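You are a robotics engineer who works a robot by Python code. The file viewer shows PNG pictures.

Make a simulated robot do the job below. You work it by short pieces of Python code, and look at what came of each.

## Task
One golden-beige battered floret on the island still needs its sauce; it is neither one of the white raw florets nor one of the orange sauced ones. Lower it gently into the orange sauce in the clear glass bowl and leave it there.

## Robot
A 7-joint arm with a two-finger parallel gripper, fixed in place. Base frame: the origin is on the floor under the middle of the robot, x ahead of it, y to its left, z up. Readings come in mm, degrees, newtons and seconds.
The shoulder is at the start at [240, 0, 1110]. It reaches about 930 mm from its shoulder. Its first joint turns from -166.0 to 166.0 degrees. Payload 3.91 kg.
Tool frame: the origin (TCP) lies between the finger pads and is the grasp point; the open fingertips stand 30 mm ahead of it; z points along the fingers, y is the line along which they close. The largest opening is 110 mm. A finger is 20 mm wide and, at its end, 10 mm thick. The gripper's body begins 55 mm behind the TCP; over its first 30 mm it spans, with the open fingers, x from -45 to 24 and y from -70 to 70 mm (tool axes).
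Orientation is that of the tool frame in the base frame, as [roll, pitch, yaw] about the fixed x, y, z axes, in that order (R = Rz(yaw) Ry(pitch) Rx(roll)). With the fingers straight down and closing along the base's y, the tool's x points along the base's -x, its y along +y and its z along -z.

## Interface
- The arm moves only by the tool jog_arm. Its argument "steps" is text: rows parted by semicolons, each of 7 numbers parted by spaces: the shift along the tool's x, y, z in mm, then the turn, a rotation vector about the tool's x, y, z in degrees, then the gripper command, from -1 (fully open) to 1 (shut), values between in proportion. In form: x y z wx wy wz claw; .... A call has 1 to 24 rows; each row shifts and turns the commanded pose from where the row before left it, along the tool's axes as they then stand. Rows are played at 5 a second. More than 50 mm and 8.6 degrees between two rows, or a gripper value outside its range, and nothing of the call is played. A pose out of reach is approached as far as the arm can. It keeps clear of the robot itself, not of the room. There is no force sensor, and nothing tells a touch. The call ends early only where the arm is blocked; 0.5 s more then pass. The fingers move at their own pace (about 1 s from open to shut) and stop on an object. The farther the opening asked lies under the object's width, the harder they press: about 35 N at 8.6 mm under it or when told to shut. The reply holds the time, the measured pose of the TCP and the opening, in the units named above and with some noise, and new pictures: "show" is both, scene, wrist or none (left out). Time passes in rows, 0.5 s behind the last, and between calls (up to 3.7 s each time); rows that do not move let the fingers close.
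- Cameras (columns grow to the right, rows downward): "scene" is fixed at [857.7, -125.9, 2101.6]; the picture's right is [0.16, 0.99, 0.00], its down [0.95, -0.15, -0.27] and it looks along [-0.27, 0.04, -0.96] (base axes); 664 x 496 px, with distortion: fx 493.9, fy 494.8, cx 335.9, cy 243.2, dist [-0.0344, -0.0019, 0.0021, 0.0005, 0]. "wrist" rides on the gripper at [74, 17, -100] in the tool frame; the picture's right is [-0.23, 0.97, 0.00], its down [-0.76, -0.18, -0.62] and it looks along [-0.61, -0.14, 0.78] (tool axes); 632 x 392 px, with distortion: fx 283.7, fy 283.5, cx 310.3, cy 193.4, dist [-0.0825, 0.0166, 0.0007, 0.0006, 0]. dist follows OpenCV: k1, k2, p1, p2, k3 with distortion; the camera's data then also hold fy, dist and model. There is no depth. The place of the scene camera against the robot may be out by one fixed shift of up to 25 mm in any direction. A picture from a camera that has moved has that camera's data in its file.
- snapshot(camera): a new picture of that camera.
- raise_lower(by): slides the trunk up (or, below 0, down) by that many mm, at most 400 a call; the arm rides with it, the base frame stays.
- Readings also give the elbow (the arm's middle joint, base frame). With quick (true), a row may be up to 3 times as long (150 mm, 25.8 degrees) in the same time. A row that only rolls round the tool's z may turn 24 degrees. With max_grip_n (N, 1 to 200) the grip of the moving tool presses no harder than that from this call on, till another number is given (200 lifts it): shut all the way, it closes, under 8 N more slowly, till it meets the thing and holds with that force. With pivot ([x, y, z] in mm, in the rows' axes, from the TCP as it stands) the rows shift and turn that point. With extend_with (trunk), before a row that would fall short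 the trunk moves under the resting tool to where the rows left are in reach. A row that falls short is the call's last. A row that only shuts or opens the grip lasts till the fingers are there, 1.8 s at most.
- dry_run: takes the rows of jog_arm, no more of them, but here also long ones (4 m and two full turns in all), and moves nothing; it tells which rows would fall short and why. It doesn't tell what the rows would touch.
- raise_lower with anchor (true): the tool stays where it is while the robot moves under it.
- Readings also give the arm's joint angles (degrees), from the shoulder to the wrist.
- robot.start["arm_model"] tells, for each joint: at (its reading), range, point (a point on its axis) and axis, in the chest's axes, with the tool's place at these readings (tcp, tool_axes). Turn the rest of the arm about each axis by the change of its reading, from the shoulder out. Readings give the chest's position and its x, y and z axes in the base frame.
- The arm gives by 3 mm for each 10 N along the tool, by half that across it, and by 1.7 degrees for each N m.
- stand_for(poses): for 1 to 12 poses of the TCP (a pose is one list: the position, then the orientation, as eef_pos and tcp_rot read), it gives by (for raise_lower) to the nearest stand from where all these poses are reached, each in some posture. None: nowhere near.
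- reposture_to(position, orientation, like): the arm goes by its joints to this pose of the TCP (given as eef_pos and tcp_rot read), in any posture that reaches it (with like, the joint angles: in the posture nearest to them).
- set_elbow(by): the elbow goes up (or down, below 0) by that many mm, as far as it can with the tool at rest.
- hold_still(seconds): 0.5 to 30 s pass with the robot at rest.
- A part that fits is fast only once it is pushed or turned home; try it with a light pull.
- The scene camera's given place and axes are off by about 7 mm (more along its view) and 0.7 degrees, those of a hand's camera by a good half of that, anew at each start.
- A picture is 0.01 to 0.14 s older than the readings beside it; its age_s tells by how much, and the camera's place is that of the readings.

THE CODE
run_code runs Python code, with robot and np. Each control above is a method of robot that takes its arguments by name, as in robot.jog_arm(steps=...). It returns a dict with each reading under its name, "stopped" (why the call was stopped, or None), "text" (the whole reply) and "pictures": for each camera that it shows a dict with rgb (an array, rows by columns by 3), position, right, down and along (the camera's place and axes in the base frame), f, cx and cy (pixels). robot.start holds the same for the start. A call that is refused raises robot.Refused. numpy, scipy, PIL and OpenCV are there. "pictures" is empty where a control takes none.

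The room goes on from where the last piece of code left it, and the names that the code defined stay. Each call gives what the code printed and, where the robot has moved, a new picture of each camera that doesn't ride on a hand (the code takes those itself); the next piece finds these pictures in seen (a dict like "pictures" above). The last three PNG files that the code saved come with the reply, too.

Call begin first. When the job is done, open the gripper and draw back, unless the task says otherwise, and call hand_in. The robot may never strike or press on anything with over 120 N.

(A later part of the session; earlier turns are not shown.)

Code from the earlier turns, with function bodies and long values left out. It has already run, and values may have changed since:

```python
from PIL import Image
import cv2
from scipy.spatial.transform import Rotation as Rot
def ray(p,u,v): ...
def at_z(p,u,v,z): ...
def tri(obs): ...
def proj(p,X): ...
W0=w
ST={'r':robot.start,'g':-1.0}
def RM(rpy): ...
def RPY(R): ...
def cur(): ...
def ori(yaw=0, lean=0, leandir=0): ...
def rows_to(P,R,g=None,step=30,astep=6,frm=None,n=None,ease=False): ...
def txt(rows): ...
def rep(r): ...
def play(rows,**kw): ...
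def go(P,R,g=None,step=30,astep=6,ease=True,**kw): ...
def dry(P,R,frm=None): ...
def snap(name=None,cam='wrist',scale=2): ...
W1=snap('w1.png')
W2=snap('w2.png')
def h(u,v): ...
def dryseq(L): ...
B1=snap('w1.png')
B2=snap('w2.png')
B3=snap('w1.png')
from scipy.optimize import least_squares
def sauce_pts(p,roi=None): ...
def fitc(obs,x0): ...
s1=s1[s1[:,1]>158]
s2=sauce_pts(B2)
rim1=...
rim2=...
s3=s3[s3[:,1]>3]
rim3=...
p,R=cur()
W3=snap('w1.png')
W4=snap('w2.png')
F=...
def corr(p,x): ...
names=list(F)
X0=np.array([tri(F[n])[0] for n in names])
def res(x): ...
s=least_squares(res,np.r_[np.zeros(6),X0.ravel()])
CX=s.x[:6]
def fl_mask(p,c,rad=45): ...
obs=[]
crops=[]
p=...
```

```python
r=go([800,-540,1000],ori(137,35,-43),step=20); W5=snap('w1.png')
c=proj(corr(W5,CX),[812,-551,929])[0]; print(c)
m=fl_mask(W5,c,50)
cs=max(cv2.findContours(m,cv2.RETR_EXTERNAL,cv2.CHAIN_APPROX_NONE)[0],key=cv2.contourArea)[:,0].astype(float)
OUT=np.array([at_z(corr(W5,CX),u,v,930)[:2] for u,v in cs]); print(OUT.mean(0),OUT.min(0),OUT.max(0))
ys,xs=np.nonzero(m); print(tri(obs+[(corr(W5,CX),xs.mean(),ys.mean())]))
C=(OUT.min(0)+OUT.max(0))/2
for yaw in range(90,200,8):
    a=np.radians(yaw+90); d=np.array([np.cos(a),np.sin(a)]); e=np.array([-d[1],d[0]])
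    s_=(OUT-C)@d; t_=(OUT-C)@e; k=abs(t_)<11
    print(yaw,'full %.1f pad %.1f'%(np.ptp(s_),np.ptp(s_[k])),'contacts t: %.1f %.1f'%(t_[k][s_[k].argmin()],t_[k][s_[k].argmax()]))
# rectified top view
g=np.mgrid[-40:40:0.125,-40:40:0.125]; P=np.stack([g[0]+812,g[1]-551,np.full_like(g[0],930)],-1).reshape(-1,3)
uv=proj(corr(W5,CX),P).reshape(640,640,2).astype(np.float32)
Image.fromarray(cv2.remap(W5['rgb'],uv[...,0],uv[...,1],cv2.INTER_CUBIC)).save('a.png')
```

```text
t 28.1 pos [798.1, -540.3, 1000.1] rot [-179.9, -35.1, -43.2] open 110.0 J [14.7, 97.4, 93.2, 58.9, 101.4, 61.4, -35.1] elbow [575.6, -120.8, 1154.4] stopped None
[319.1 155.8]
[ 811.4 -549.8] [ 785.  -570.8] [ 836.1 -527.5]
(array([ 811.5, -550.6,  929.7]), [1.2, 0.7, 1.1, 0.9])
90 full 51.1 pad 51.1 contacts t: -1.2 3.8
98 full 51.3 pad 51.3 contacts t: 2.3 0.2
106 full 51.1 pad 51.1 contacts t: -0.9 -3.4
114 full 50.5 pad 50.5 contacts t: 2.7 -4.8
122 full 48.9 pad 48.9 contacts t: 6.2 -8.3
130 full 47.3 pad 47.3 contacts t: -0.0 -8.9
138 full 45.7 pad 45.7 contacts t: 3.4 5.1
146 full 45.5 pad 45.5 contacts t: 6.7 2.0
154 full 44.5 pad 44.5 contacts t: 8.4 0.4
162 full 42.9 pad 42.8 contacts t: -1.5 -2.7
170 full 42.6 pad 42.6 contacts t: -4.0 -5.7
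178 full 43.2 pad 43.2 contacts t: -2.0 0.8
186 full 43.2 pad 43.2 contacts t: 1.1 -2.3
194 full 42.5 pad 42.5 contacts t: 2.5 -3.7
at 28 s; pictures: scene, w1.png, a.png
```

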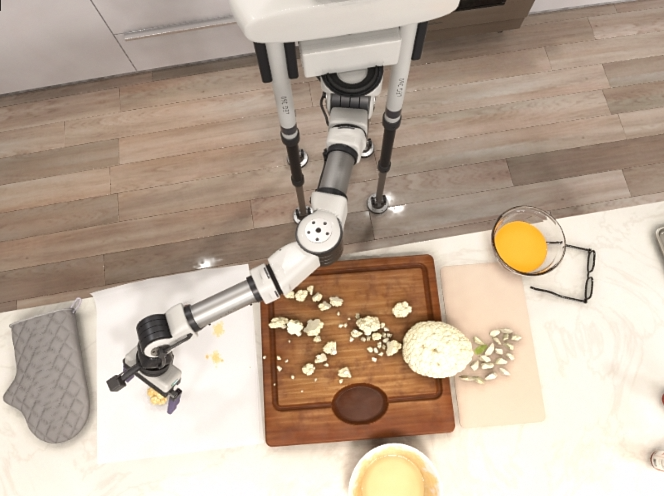

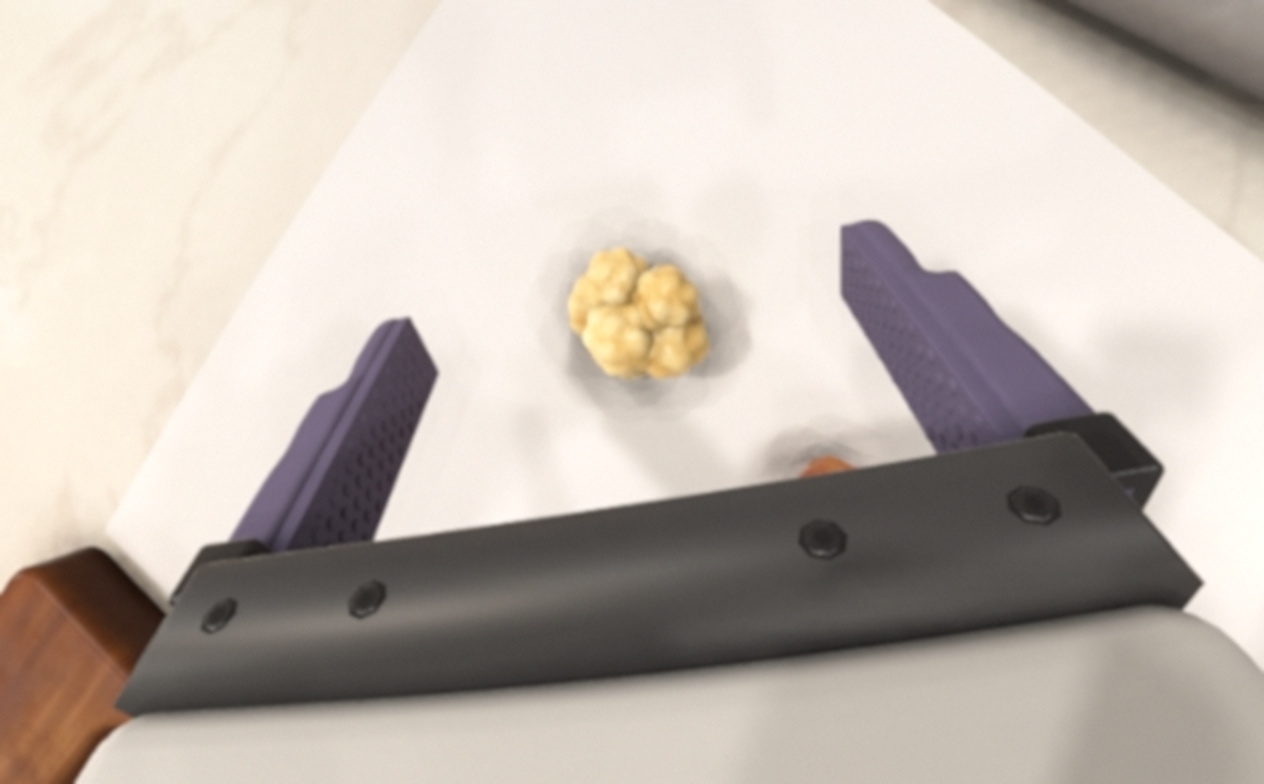

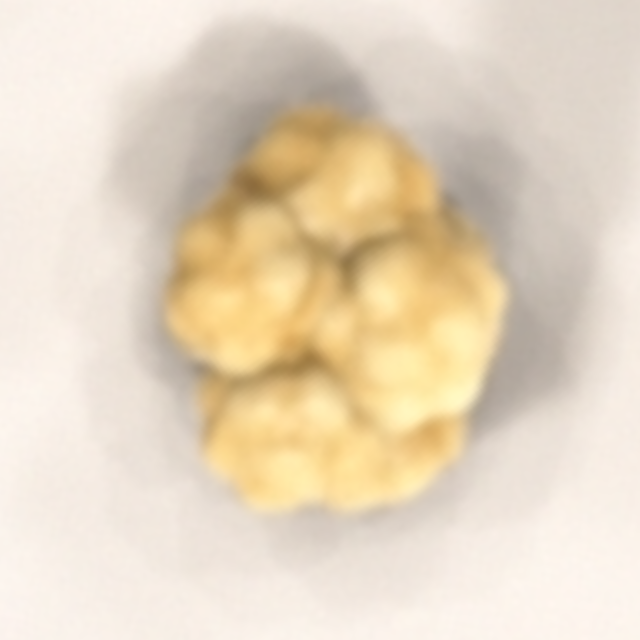

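```python
FC=np.array([811.0,-549.8,930.0])
RG=ori(164,32,-16)
zt=RG[:,2]
# floret centre 19 mm ahead of TCP
PG=FC-zt*18.5; print(PG,'lowest tip corner z',(PG+RG@np.array([-10,0,30]))[2])
dryseq([(PG-zt*55,RG),(PG,RG),(PG+[0,0,60],RG),(PG+[-50,40,170],RG)])
```

```text
[ 801.6 -547.1  945.7] lowest tip corner z 914.948254251869
every row is in reach
at 28 s; pictures: scene
```

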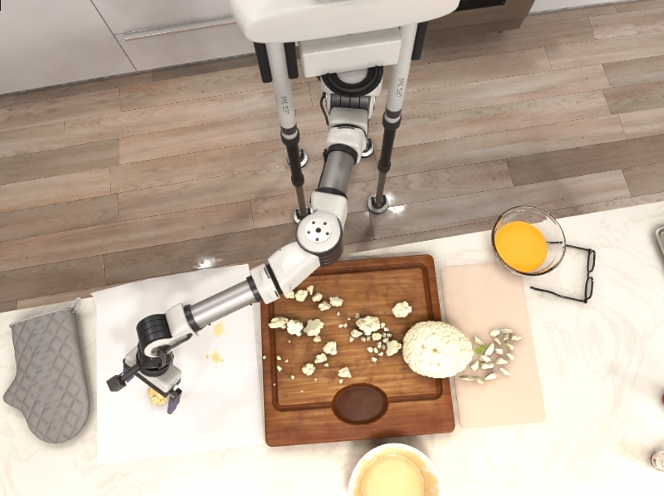

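```python
PG=FC-zt*21.0; print(PG)
r=go(PG-zt*45+[0,0,8],RG,g=-0.36,step=15,astep=5)
r=robot.hold_still(seconds=0.6); ST['r']=r; rep(r)
W6=snap('w1.png')
c=proj(corr(W6,CX),FC)[0]; m=fl_mask(W6,c,60); ys,xs=np.nonzero(m); print(c,xs.mean(),ys.mean(),at_z(corr(W6,CX),xs.mean(),ys.mean(),930))
```

```text
[ 800.3 -546.7  947.8]
t 30.2 pos [778.0, -538.5, 994.2] rot [179.7, -32.3, -15.4] open 75.0 J [22.2, 99.6, 98.1, 55.2, 106.3, 73.7, -65.5] elbow [555.1, -167.9, 1167.6] stopped None
t 30.8 pos [778.1, -538.5, 994.3] rot [179.7, -32.4, -15.5] open 75.0 J [22.2, 99.7, 98.1, 55.2, 106.3, 73.7, -65.4] elbow [555.1, -167.9, 1167.6] stopped None
[313.1 123.8] 312.9314681724846 124.68377823408625 [ 810.5 -549.4  930. ]
at 31 s; pictures: scene, w1.png
```

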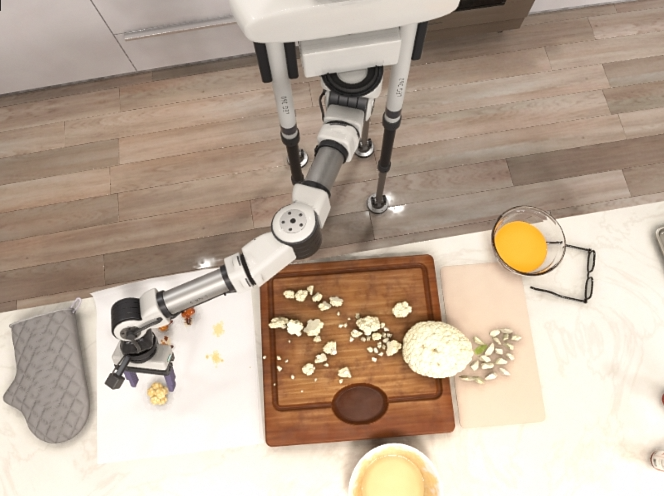

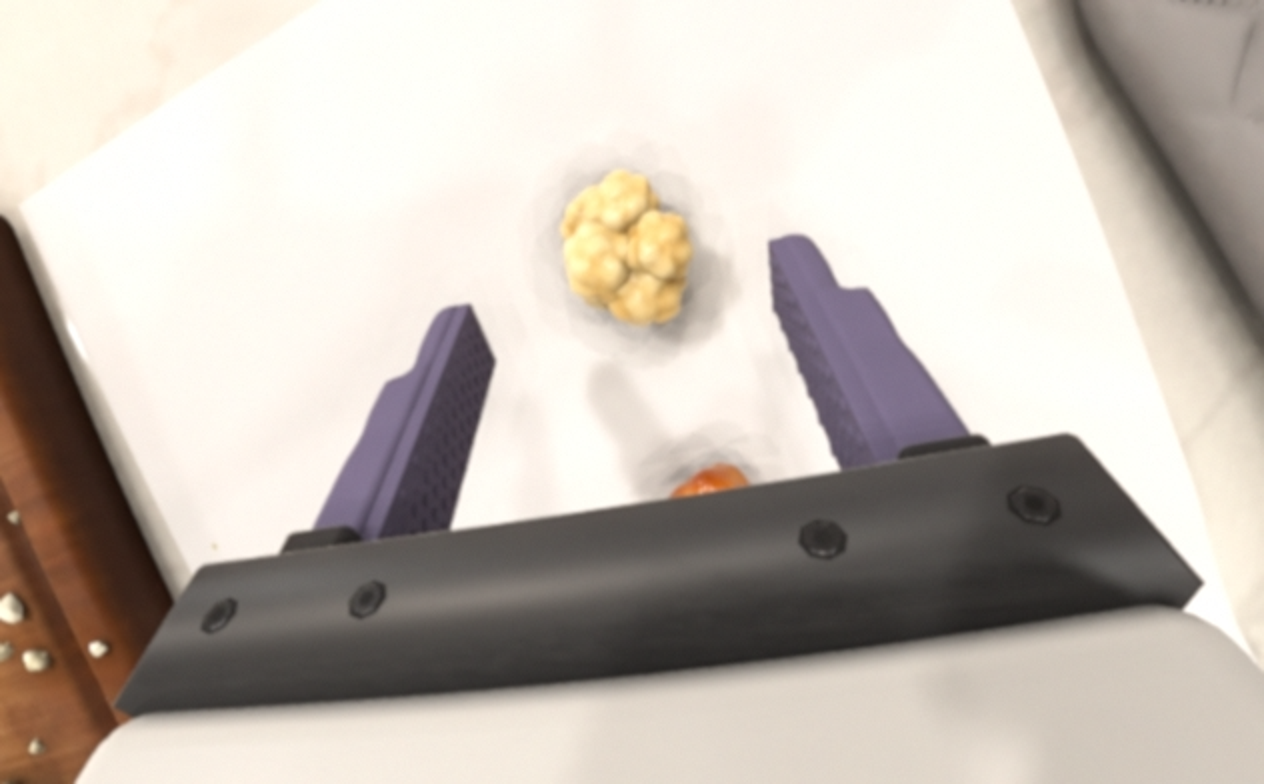

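```python
r=go(PG-zt*12,RG,step=10)
W7=snap('w1.png')
r=go(PG,RG,step=4)
r=robot.hold_still(seconds=0.5); ST['r']=r; rep(r)
W8=snap('w2.png')
for W in (W7,W8):
    c=proj(corr(W,CX),FC)[0]; m=fl_mask(W,c,65); ys,xs=np.nonzero(m); print(c,xs.mean(),ys.mean(),at_z(corr(W,CX),xs.mean(),ys.mean(),930))
```

```text
t 32.6 pos [793.5, -545.5, 956.9] rot [-179.7, -31.5, -16.2] open 75.0 J [24.9, 96.1, 99.3, 48.6, 106.9, 70.8, -62.0] elbow [550.6, -183.7, 1144.7] stopped None
t 33.8 pos [800.2, -548.6, 948.7] rot [179.7, -32.0, -16.0] open 75.0 J [25.4, 95.1, 99.6, 46.9, 107.5, 69.1, -61.5] elbow [547.4, -183.1, 1137.5] stopped None
t 34.3 pos [800.2, -548.5, 949.0] rot [179.6, -32.2, -16.0] open 75.0 J [25.4, 95.1, 99.6, 46.9, 107.5, 69.1, -61.5] elbow [549.2, -185.0, 1135.0] stopped None
[308.5 148.6] 309.67546978161505 147.73082783138648 [ 811.1 -550.6  930. ]
[310.6 161.4] 310.92781316348197 162.20382165605096 [ 810.6 -549.8  930. ]
at 34 s; pictures: scene, w1.png, w2.png
```

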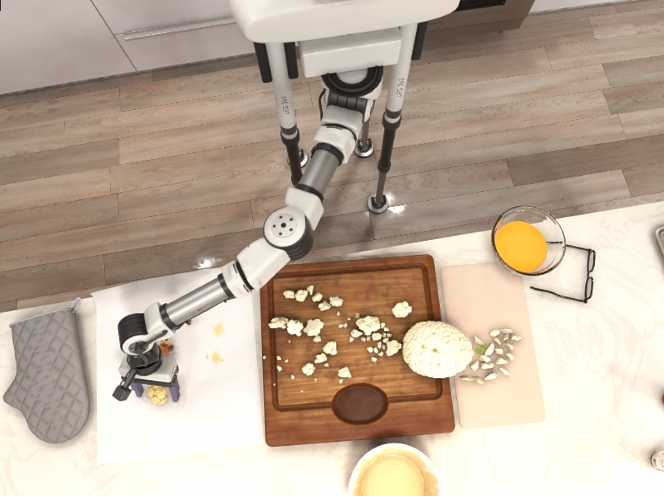

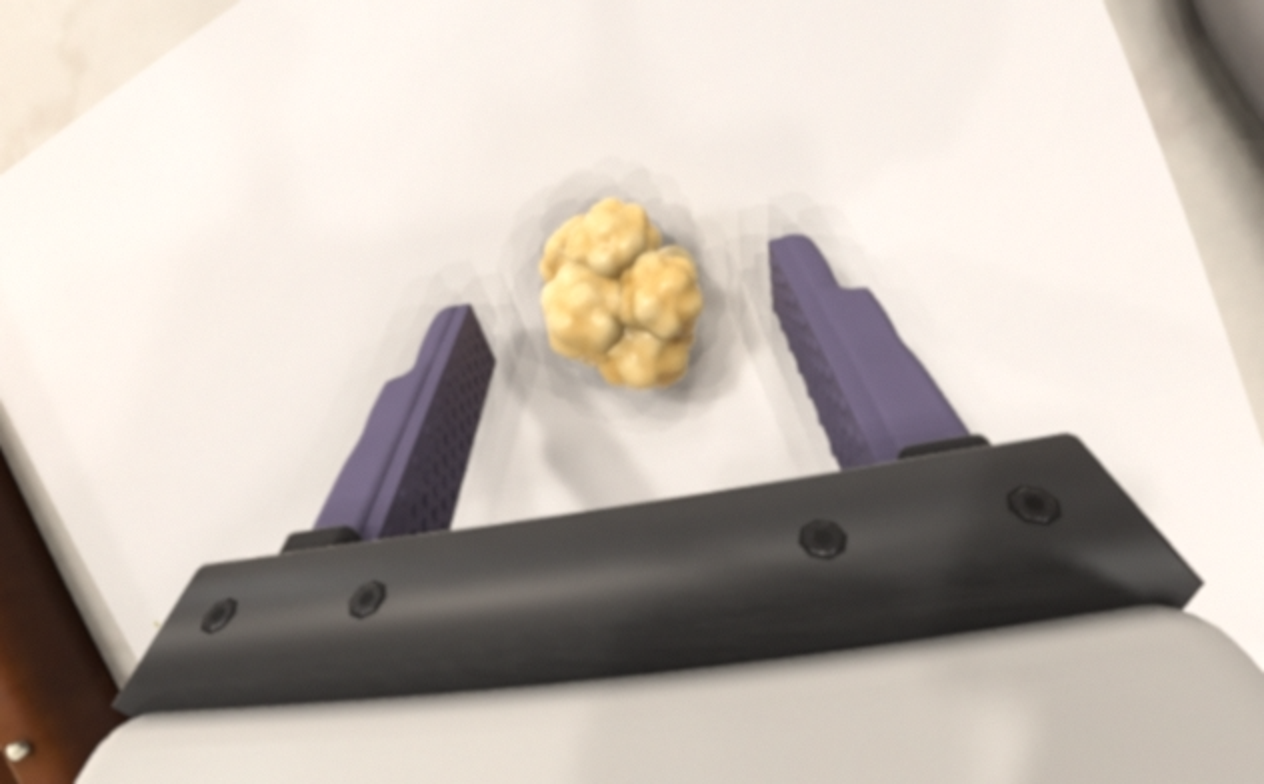

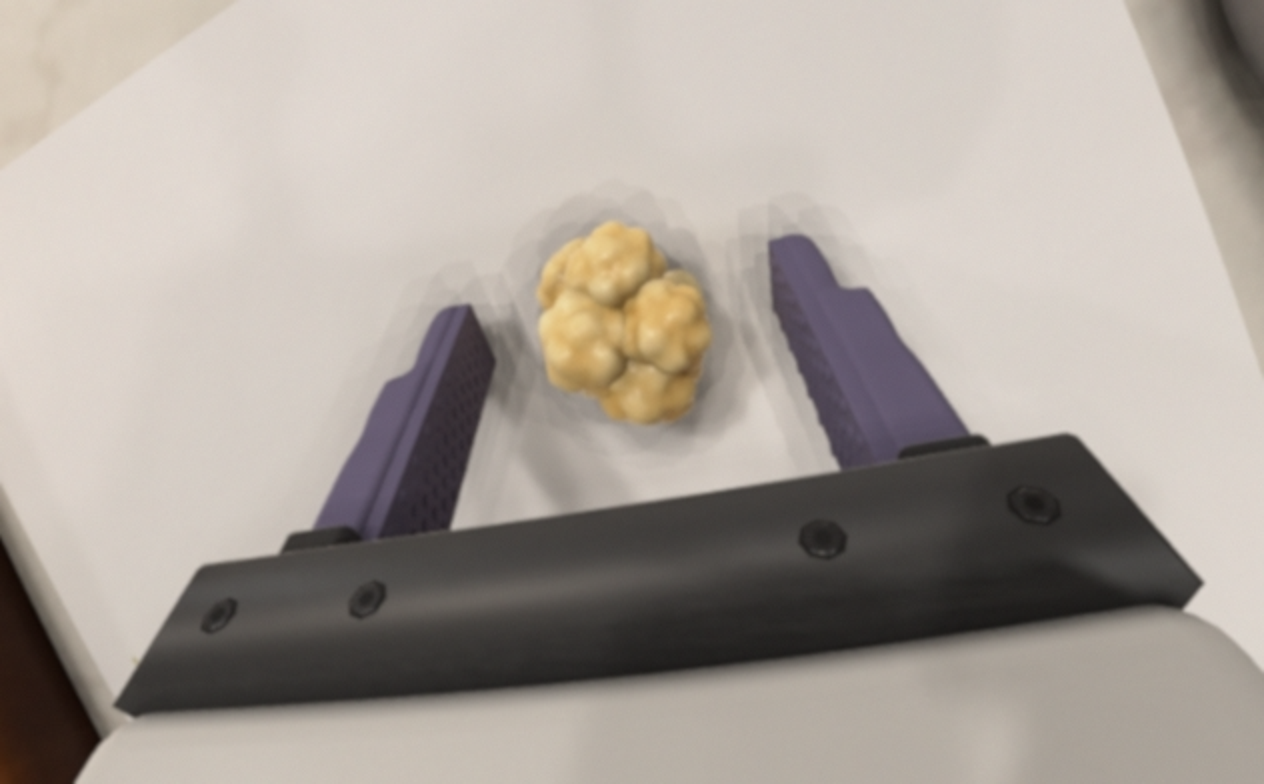

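```python
r=play([[0,0,0,0,0,0,1]]*5,max_grip_n=7)
r=robot.hold_still(seconds=1.0); ST['r']=r; rep(r)
W9=snap('w1.png')
```

```text
t 38.1 pos [801.6, -547.7, 948.9] rot [179.6, -32.2, -16.1] open 40.3 J [25.6, 95.0, 99.6, 46.5, 107.4, 69.0, -61.2] elbow [550.2, -185.0, 1138.0] stopped None
t 39.1 pos [801.6, -547.7, 948.9] rot [179.6, -32.2, -16.1] open 40.3 J [25.6, 95.1, 99.6, 46.5, 107.4, 69.0, -61.2] elbow [550.2, -185.0, 1138.0] stopped None
at 39 s; pictures: scene, w1.png
```

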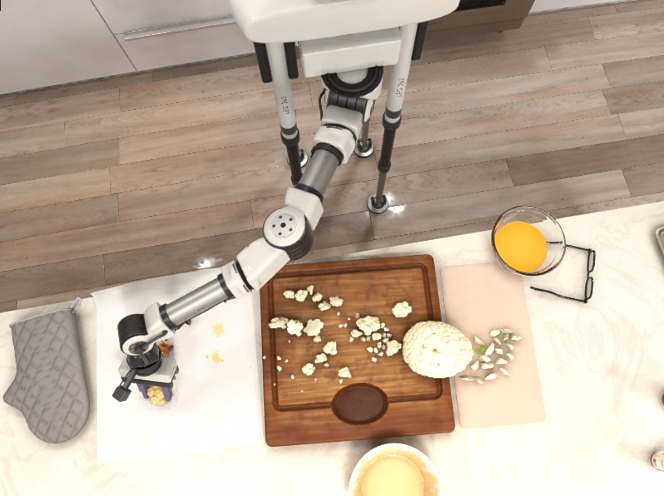

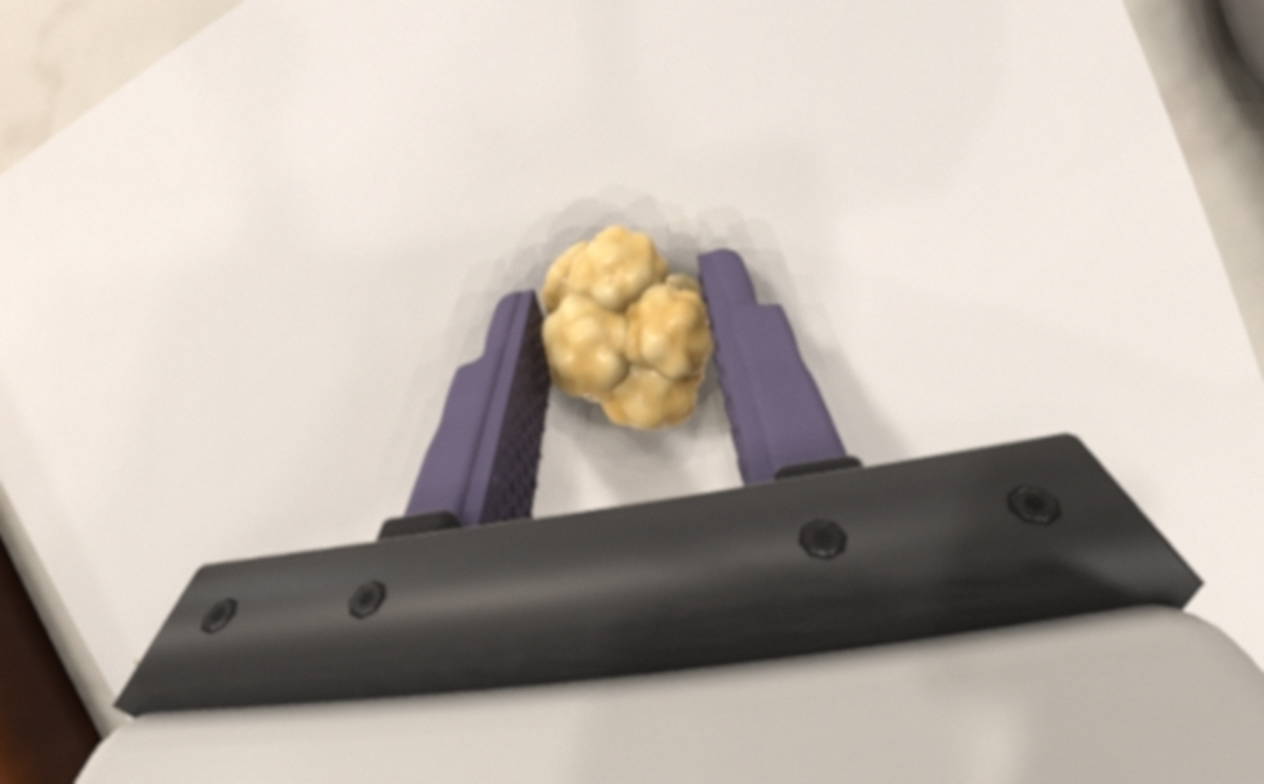

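```python
PGm,RGm=cur()
r=go(PGm+[-2,1,15],RGm,step=5)
r=robot.hold_still(seconds=1.5); ST['r']=r; rep(r)
W10=snap('w1.png')
def cen(W):
    m=fl_mask(W,(313,163),62); ys,xs=np.nonzero(m); return round(xs.mean(),1),round(ys.mean(),1),len(xs)
print(cen(W9),cen(W10))
```

```text
t 40.4 pos [798.5, -545.8, 962.7] rot [179.7, -32.0, -16.2] open 40.3 J [25.0, 96.3, 99.1, 47.8, 106.9, 70.2, -61.3] elbow [549.0, -182.0, 1142.2] stopped None
t 41.9 pos [798.5, -545.6, 963.0] rot [179.7, -32.2, -16.0] open 40.3 J [24.9, 96.3, 99.1, 47.8, 106.9, 70.2, -61.4] elbow [549.0, -182.0, 1142.2] stopped None
(np.float64(312.2), np.float64(164.4), 6526) (np.float64(311.8), np.float64(164.3), 6442)
at 42 s; pictures: scene, w1.png
```

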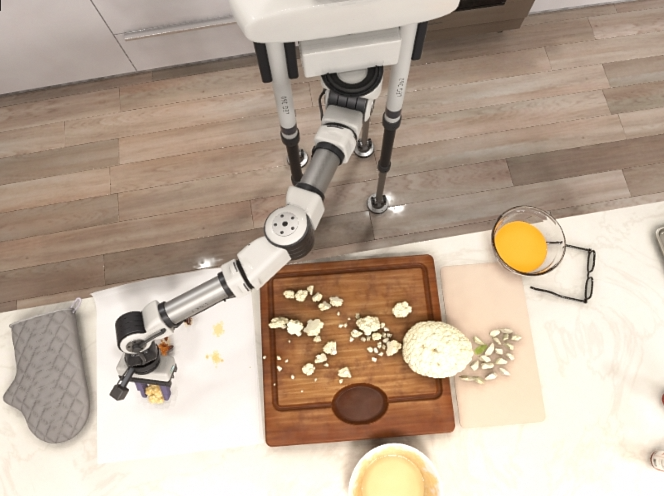

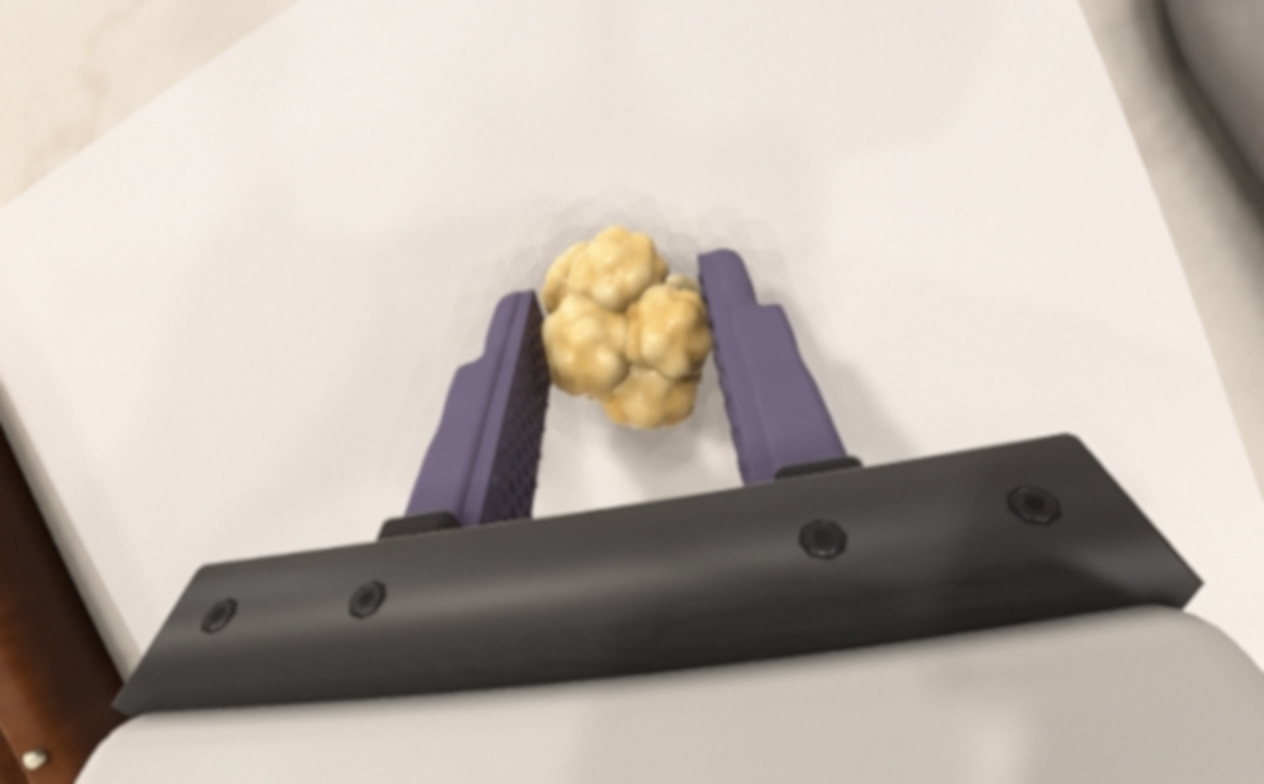

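```python
RB=ori(164)
dryseq([([775,-525,1040],RGm),([700,-400,1100],ori(164,15,-16)),([665,-50,1110],RB),([630,220,1110],RB),([616.5,359,1080],RB),([616.5,359,962],RB)])
r=go([775,-525,1040],RGm,step=18)
r=go([700,-400,1100],ori(164,15,-16),step=25,astep=4)
W11=snap('w1.png'); print(cen(W11))
```

```text
every row is in reach
t 43.6 pos [774.3, -526.1, 1039.6] rot [179.7, -32.2, -16.1] open 40.3 J [19.7, 103.4, 95.9, 58.2, 104.0, 76.8, -64.1] elbow [558.7, -152.5, 1192.1] stopped None
t 46.1 pos [702.0, -398.7, 1100.1] rot [179.9, -14.8, -16.0] open 40.3 J [0.2, 108.8, 83.3, 80.9, 85.9, 93.3, -66.2] elbow [576.2, -34.7, 1228.4] stopped None
(np.float64(312.7), np.float64(163.7), 6582)
at 46 s; pictures: scene, w1.png
```

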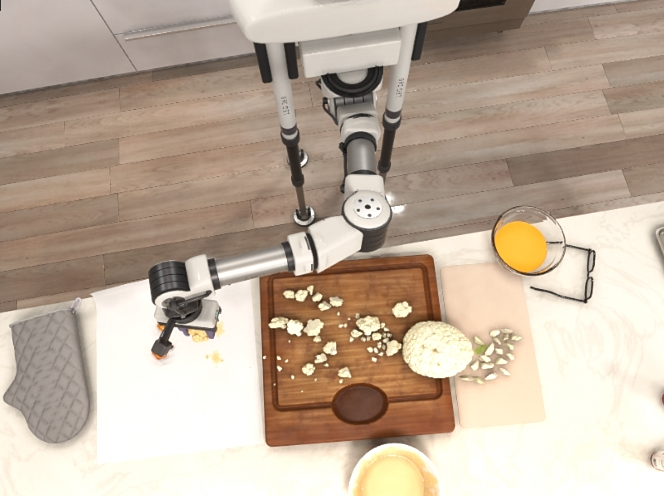

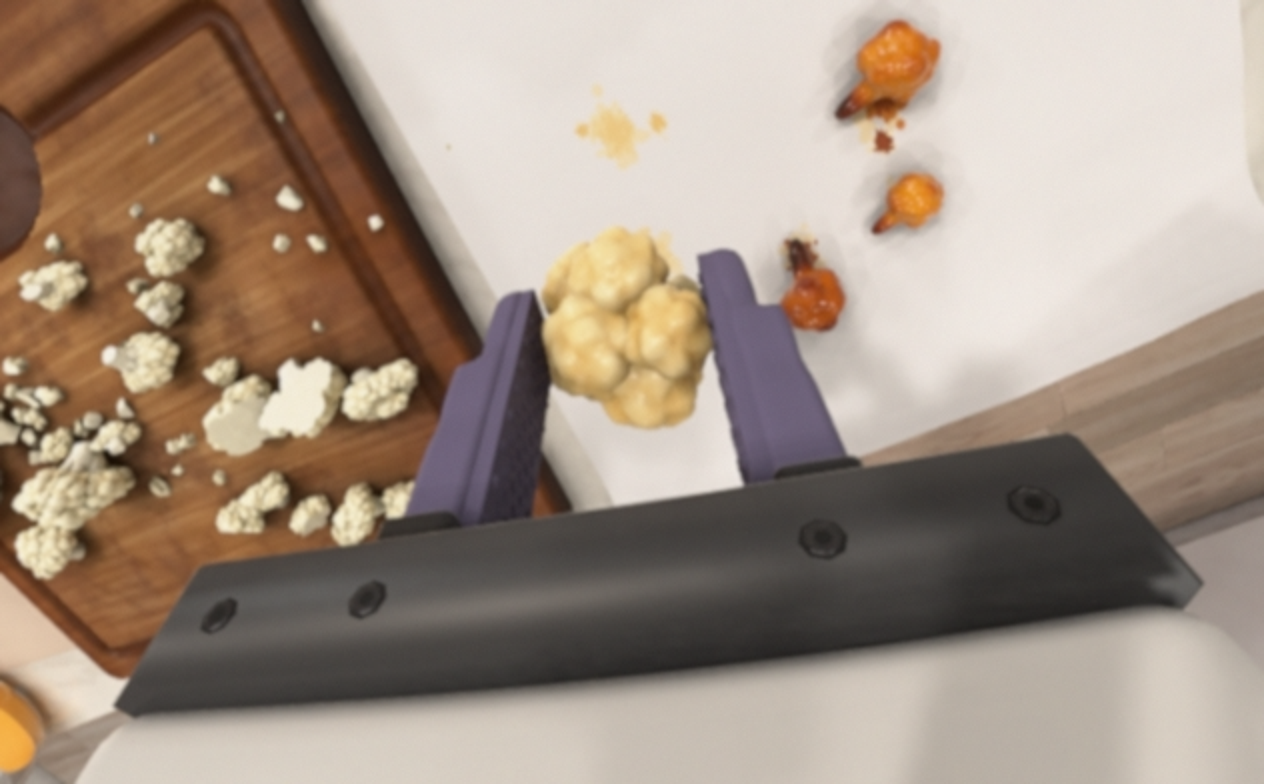

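```python
r=go([665,-50,1110],RB,step=30,astep=4)
print(cen(snap()))
r=go([630,220,1110],RB,step=30,astep=4)
r=go([616.5,359,1075],RB,step=22,astep=4)
r=robot.hold_still(seconds=0.5); ST['r']=r; rep(r)
B4=snap('w1.png')
```

```text
t 49.9 pos [664.0, -50.9, 1111.3] rot [-179.6, -0.1, -16.0] open 40.3 J [-51.0, 105.7, 69.2, 109.5, 68.1, 103.6, -48.1] elbow [480.4, 247.1, 1222.0] stopped None
(np.float64(311.3), np.float64(155.8), 8427)
t 53.1 pos [630.3, 219.6, 1107.4] rot [179.7, 0.1, -15.9] open 40.3 J [-85.1, 105.4, 70.9, 105.6, 69.2, 103.6, -9.7] elbow [301.0, 342.2, 1216.6] stopped None
t 55.5 pos [615.0, 359.4, 1075.4] rot [-179.8, -0.3, -16.0] open 40.3 J [-92.2, 103.5, 77.7, 93.3, 75.6, 100.9, 11.9] elbow [262.9, 351.4, 1199.4] stopped None
t 56.0 pos [615.1, 359.2, 1075.3] rot [-179.8, -0.3, -16.0] open 40.3 J [-92.2, 103.5, 77.7, 93.3, 75.6, 100.9, 11.9] elbow [262.9, 351.4, 1199.4] stopped None
at 56 s; pictures: scene, w1.png
```

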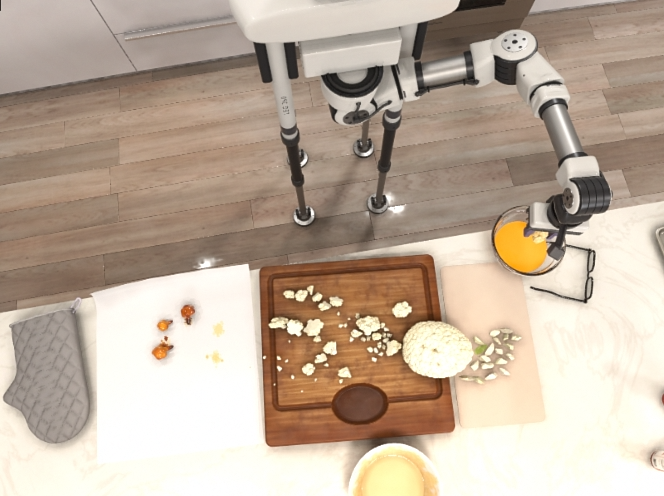

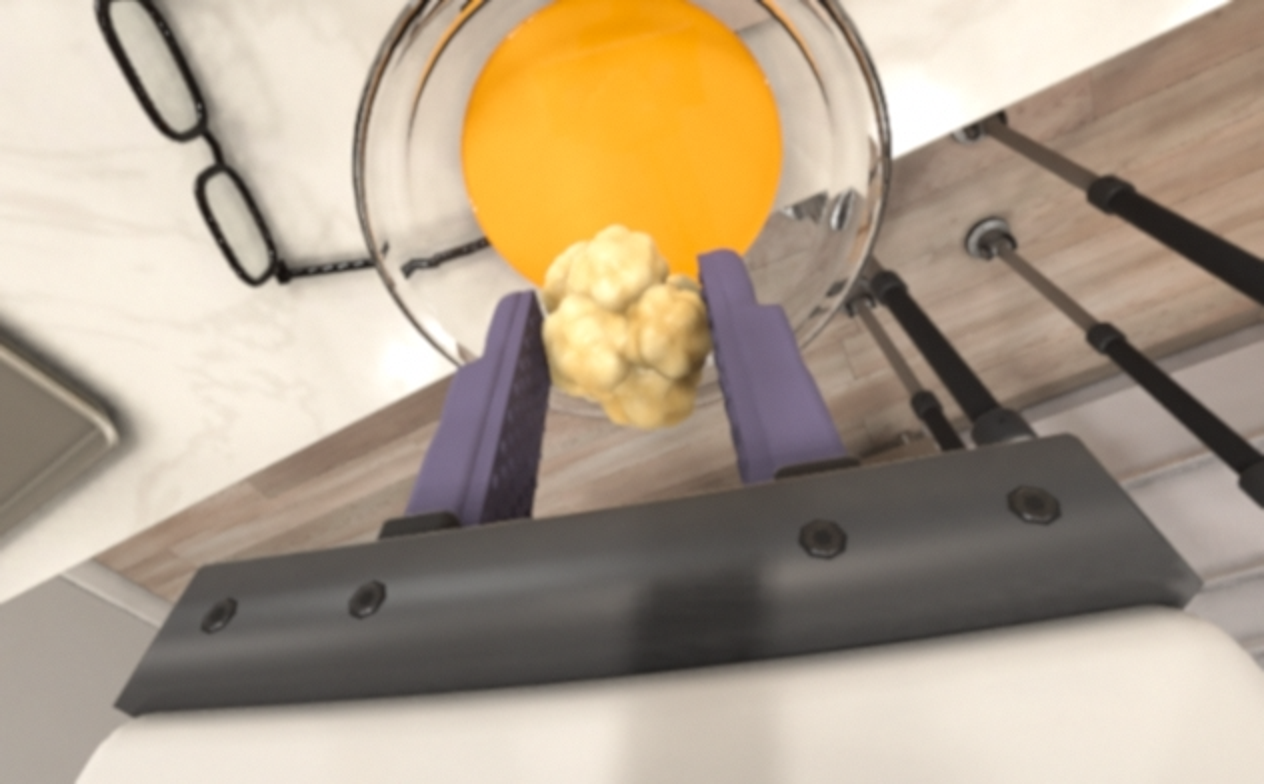

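```python
r=go([616.5,359,1005],RB,step=12)
r=robot.hold_still(seconds=0.5); ST['r']=r; rep(r)
B5=snap('w1.png')
def sauce2(p):
    a=p['rgb'].astype(int); m=(((a[...,0]-a[...,2])>165)&(a[...,0]>200)).astype(np.uint8)
    m=cv2.morphologyEx(m,cv2.MORPH_OPEN,np.ones((5,5),np.uint8))
    c=max(cv2.findContours(m,cv2.RETR_EXTERNAL,cv2.CHAIN_APPROX_NONE)[0],key=cv2.contourArea)[:,0].astype(float)
    d=c-c.mean(0); c=c+1.0*d/np.linalg.norm(d,axis=1)[:,None]
    return c[(c[:,1]>4)&~((c[:,1]>105)&(c[:,0]>225)&(c[:,0]<400))]
s4=sauce2(B4); s5=sauce2(B5)
for o in ([(B4,s4),(B5,s5)],[(B1,s1),(B2,s2),(B3,s3),(B4,s4),(B5,s5)]):
    print(fitc([(corr(p,CX),s) for p,s in o],[616,360,940,65]))
print(tri([(corr(B2,CX),*h(619,439)),(corr(B3,CX),*h(447,324)),(corr(B4,CX),*h(282,274))]))
S=snap(cam='scene'); Image.fromarray(S['rgb']).crop((470,170,630,320)).resize((960,900),Image.BICUBIC).save('b.png')
```

```text
t 58.0 pos [615.5, 358.2, 1005.4] rot [179.8, 0.1, -15.9] open 40.3 J [-92.8, 98.5, 83.1, 97.0, 80.5, 95.8, 10.7] elbow [255.9, 358.4, 1165.9] stopped None
t 58.5 pos [615.5, 358.2, 1005.6] rot [179.8, 0.0, -15.9] open 40.3 J [-92.8, 98.5, 83.0, 97.0, 80.5, 95.8, 10.7] elbow [255.9, 358.4, 1165.9] stopped None
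(array([618.1, 357. , 946.5,  62.8]), np.float64(0.7626925226438379))
(array([616.1, 358.6, 939.7,  65. ]), np.float64(0.9254254413678575))
(array([651.4, 547.6, 906.4]), [0.2, 0.4, 0.4])
at 59 s; pictures: scene, w1.png, b.png
```

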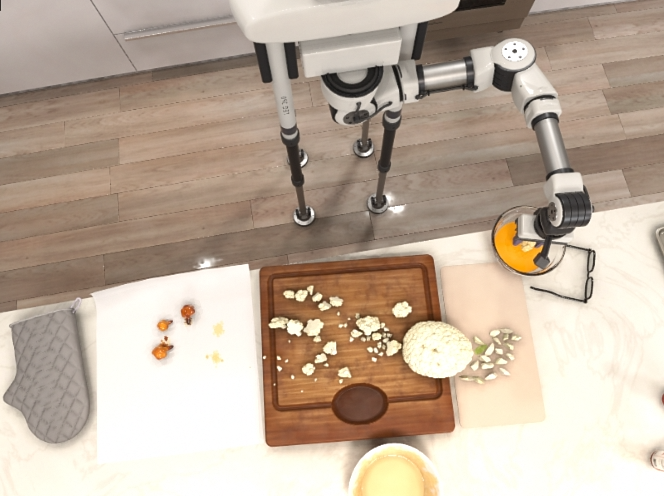

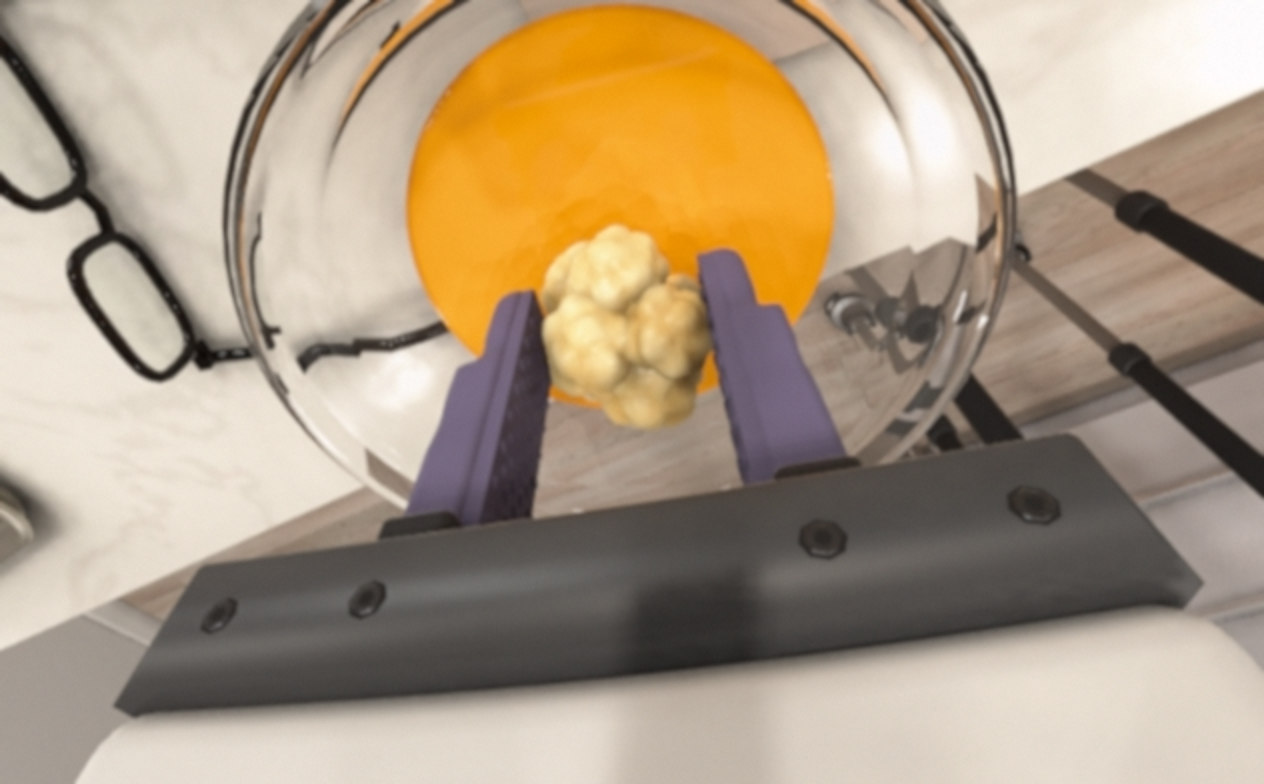

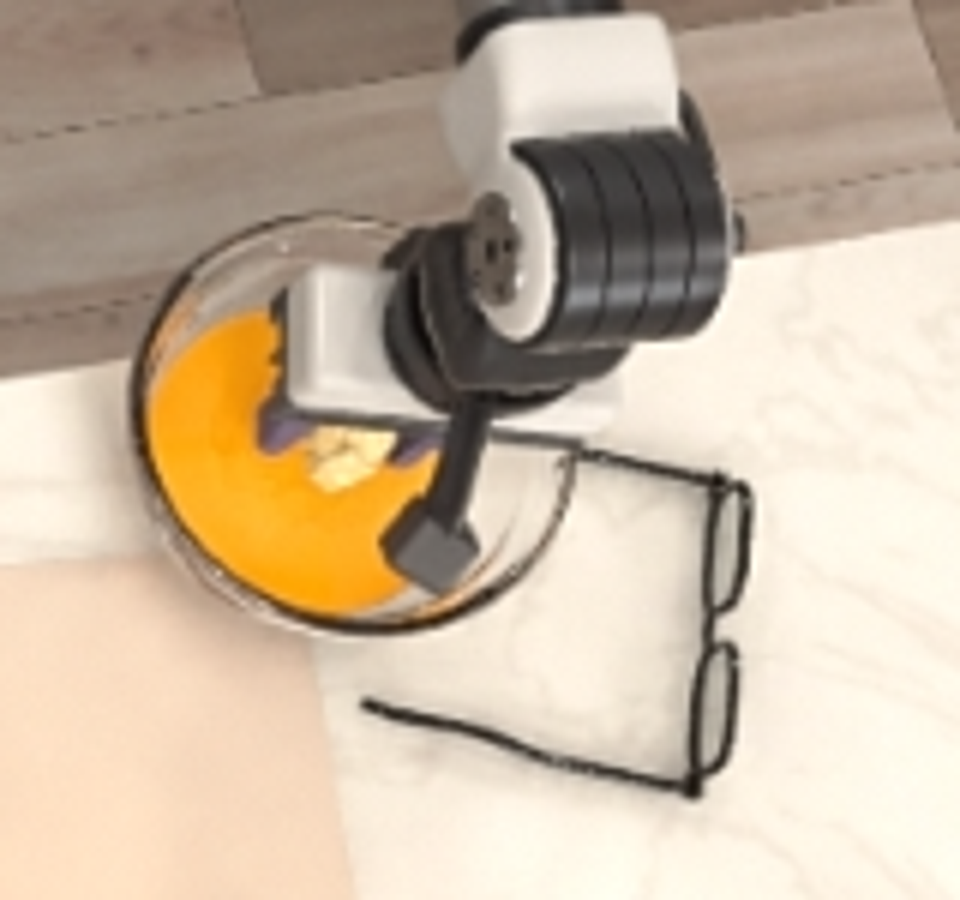

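```python
def crop(p): return np.array(Image.fromarray(p['rgb']).crop((230,80,400,250)).resize((680,680),Image.BICUBIC))
r=go([616.5,358.5,984],RB,step=5); B6=snap()
r=go([616.5,358.5,974],RB,step=2.5)
r=robot.hold_still(seconds=0.5); ST['r']=r; rep(r)
B7=snap('w1.png')
Image.fromarray(np.hstack([crop(B6),crop(B7)])).save('a.png')
```

```text
t 60.1 pos [616.7, 359.0, 984.5] rot [179.8, 0.1, -15.9] open 40.3 J [-93.0, 97.1, 84.8, 97.8, 82.1, 94.3, 10.5] elbow [258.6, 357.8, 1159.5] stopped None
t 61.6 pos [616.4, 357.2, 973.7] rot [-179.6, 0.1, -16.0] open 40.3 J [-93.1, 96.5, 85.7, 98.5, 83.3, 93.3, 10.1] elbow [252.3, 358.8, 1154.6] stopped None
t 62.1 pos [616.3, 357.3, 974.1] rot [-179.6, 0.1, -15.9] open 40.3 J [-93.1, 96.5, 85.7, 98.5, 83.3, 93.3, 10.1] elbow [252.3, 358.8, 1154.6] stopped None
at 62 s; pictures: scene, w1.png, a.png
```

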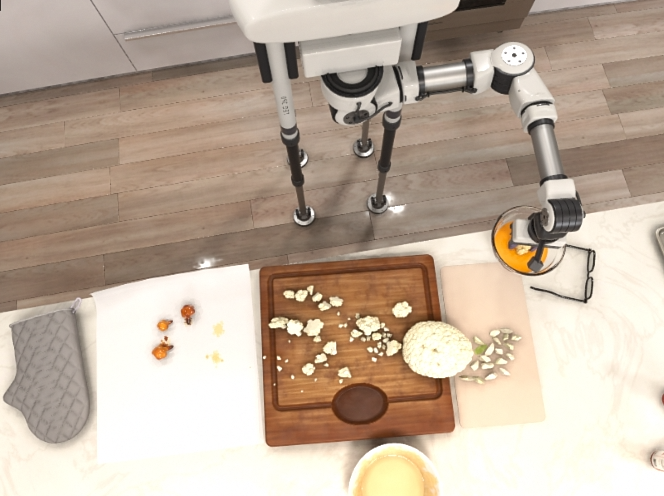

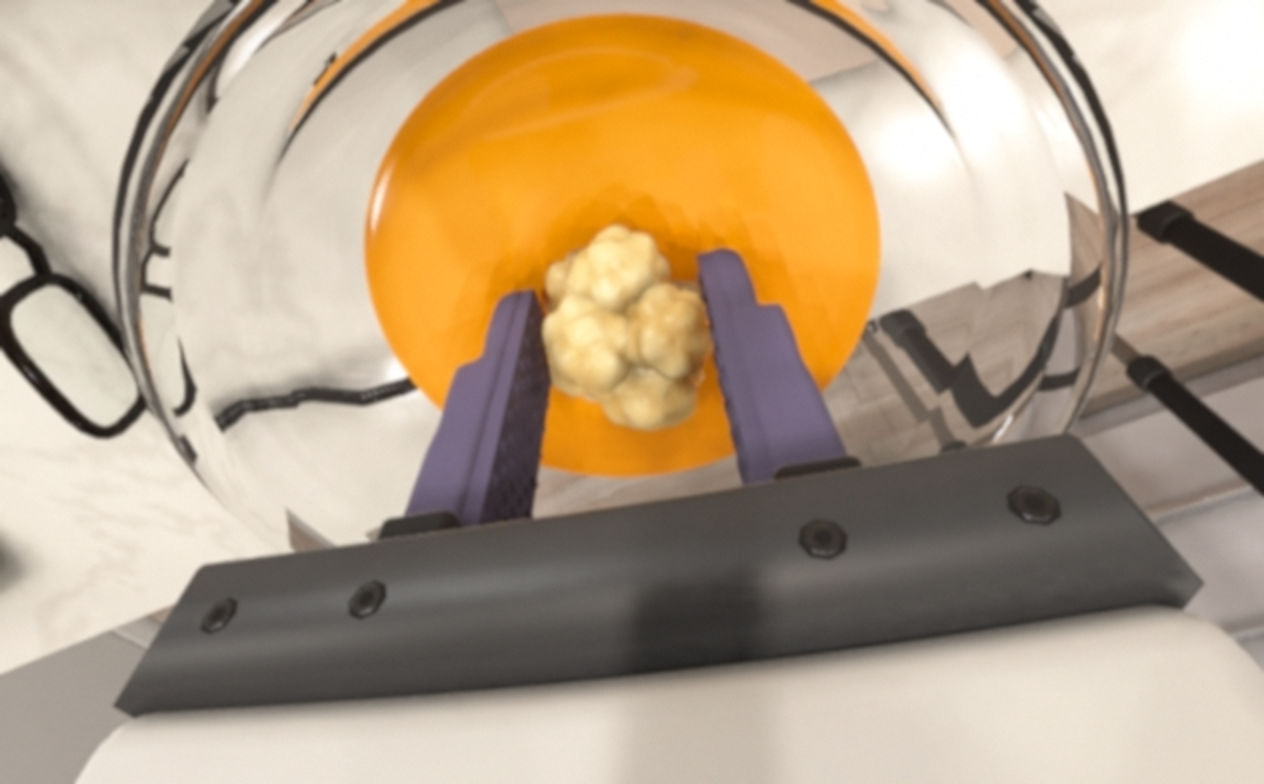

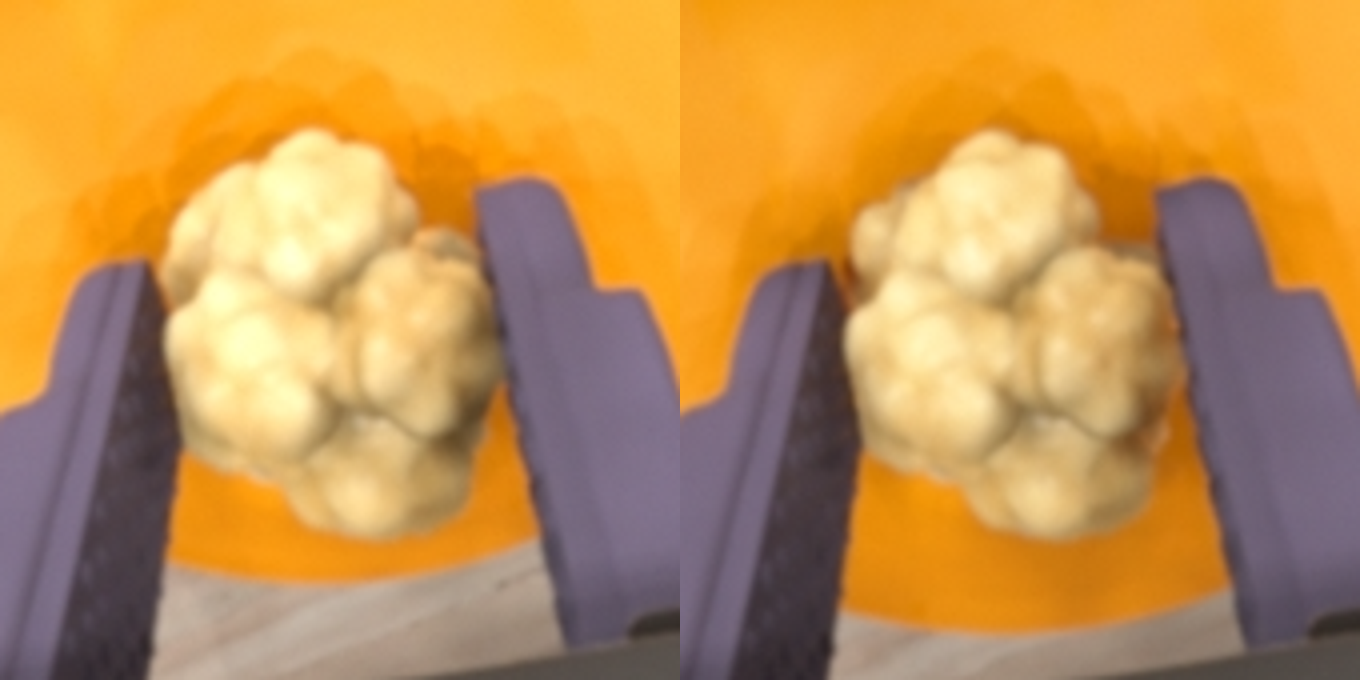

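```python
r=go([616.5,358.0,968.5],RB,step=2); B8=snap()
r=go([616.5,358.0,963.5],RB,step=2)
r=robot.hold_still(seconds=0.5); ST['r']=r; rep(r)
B9=snap('w1.png')
Image.fromarray(np.hstack([crop(B8),crop(B9)])).save('a.png')
```

```text
t 63.3 pos [616.2, 359.2, 967.3] rot [179.8, 0.0, -16.3] open 40.3 J [-93.0, 95.9, 86.1, 98.1, 83.4, 93.1, 11.0] elbow [256.6, 360.2, 1150.7] stopped None
t 64.3 pos [617.9, 357.6, 963.9] rot [179.8, 0.1, -15.9] open 40.3 J [-92.9, 95.7, 86.5, 98.3, 83.7, 92.7, 10.2] elbow [256.1, 358.2, 1149.4] stopped None
t 64.8 pos [617.9, 357.6, 963.9] rot [179.8, 0.0, -15.9] open 40.3 J [-92.9, 95.7, 86.5, 98.3, 83.7, 92.7, 10.3] elbow [256.1, 358.2, 1149.4] stopped None
at 65 s; pictures: scene, w1.png, a.png
```

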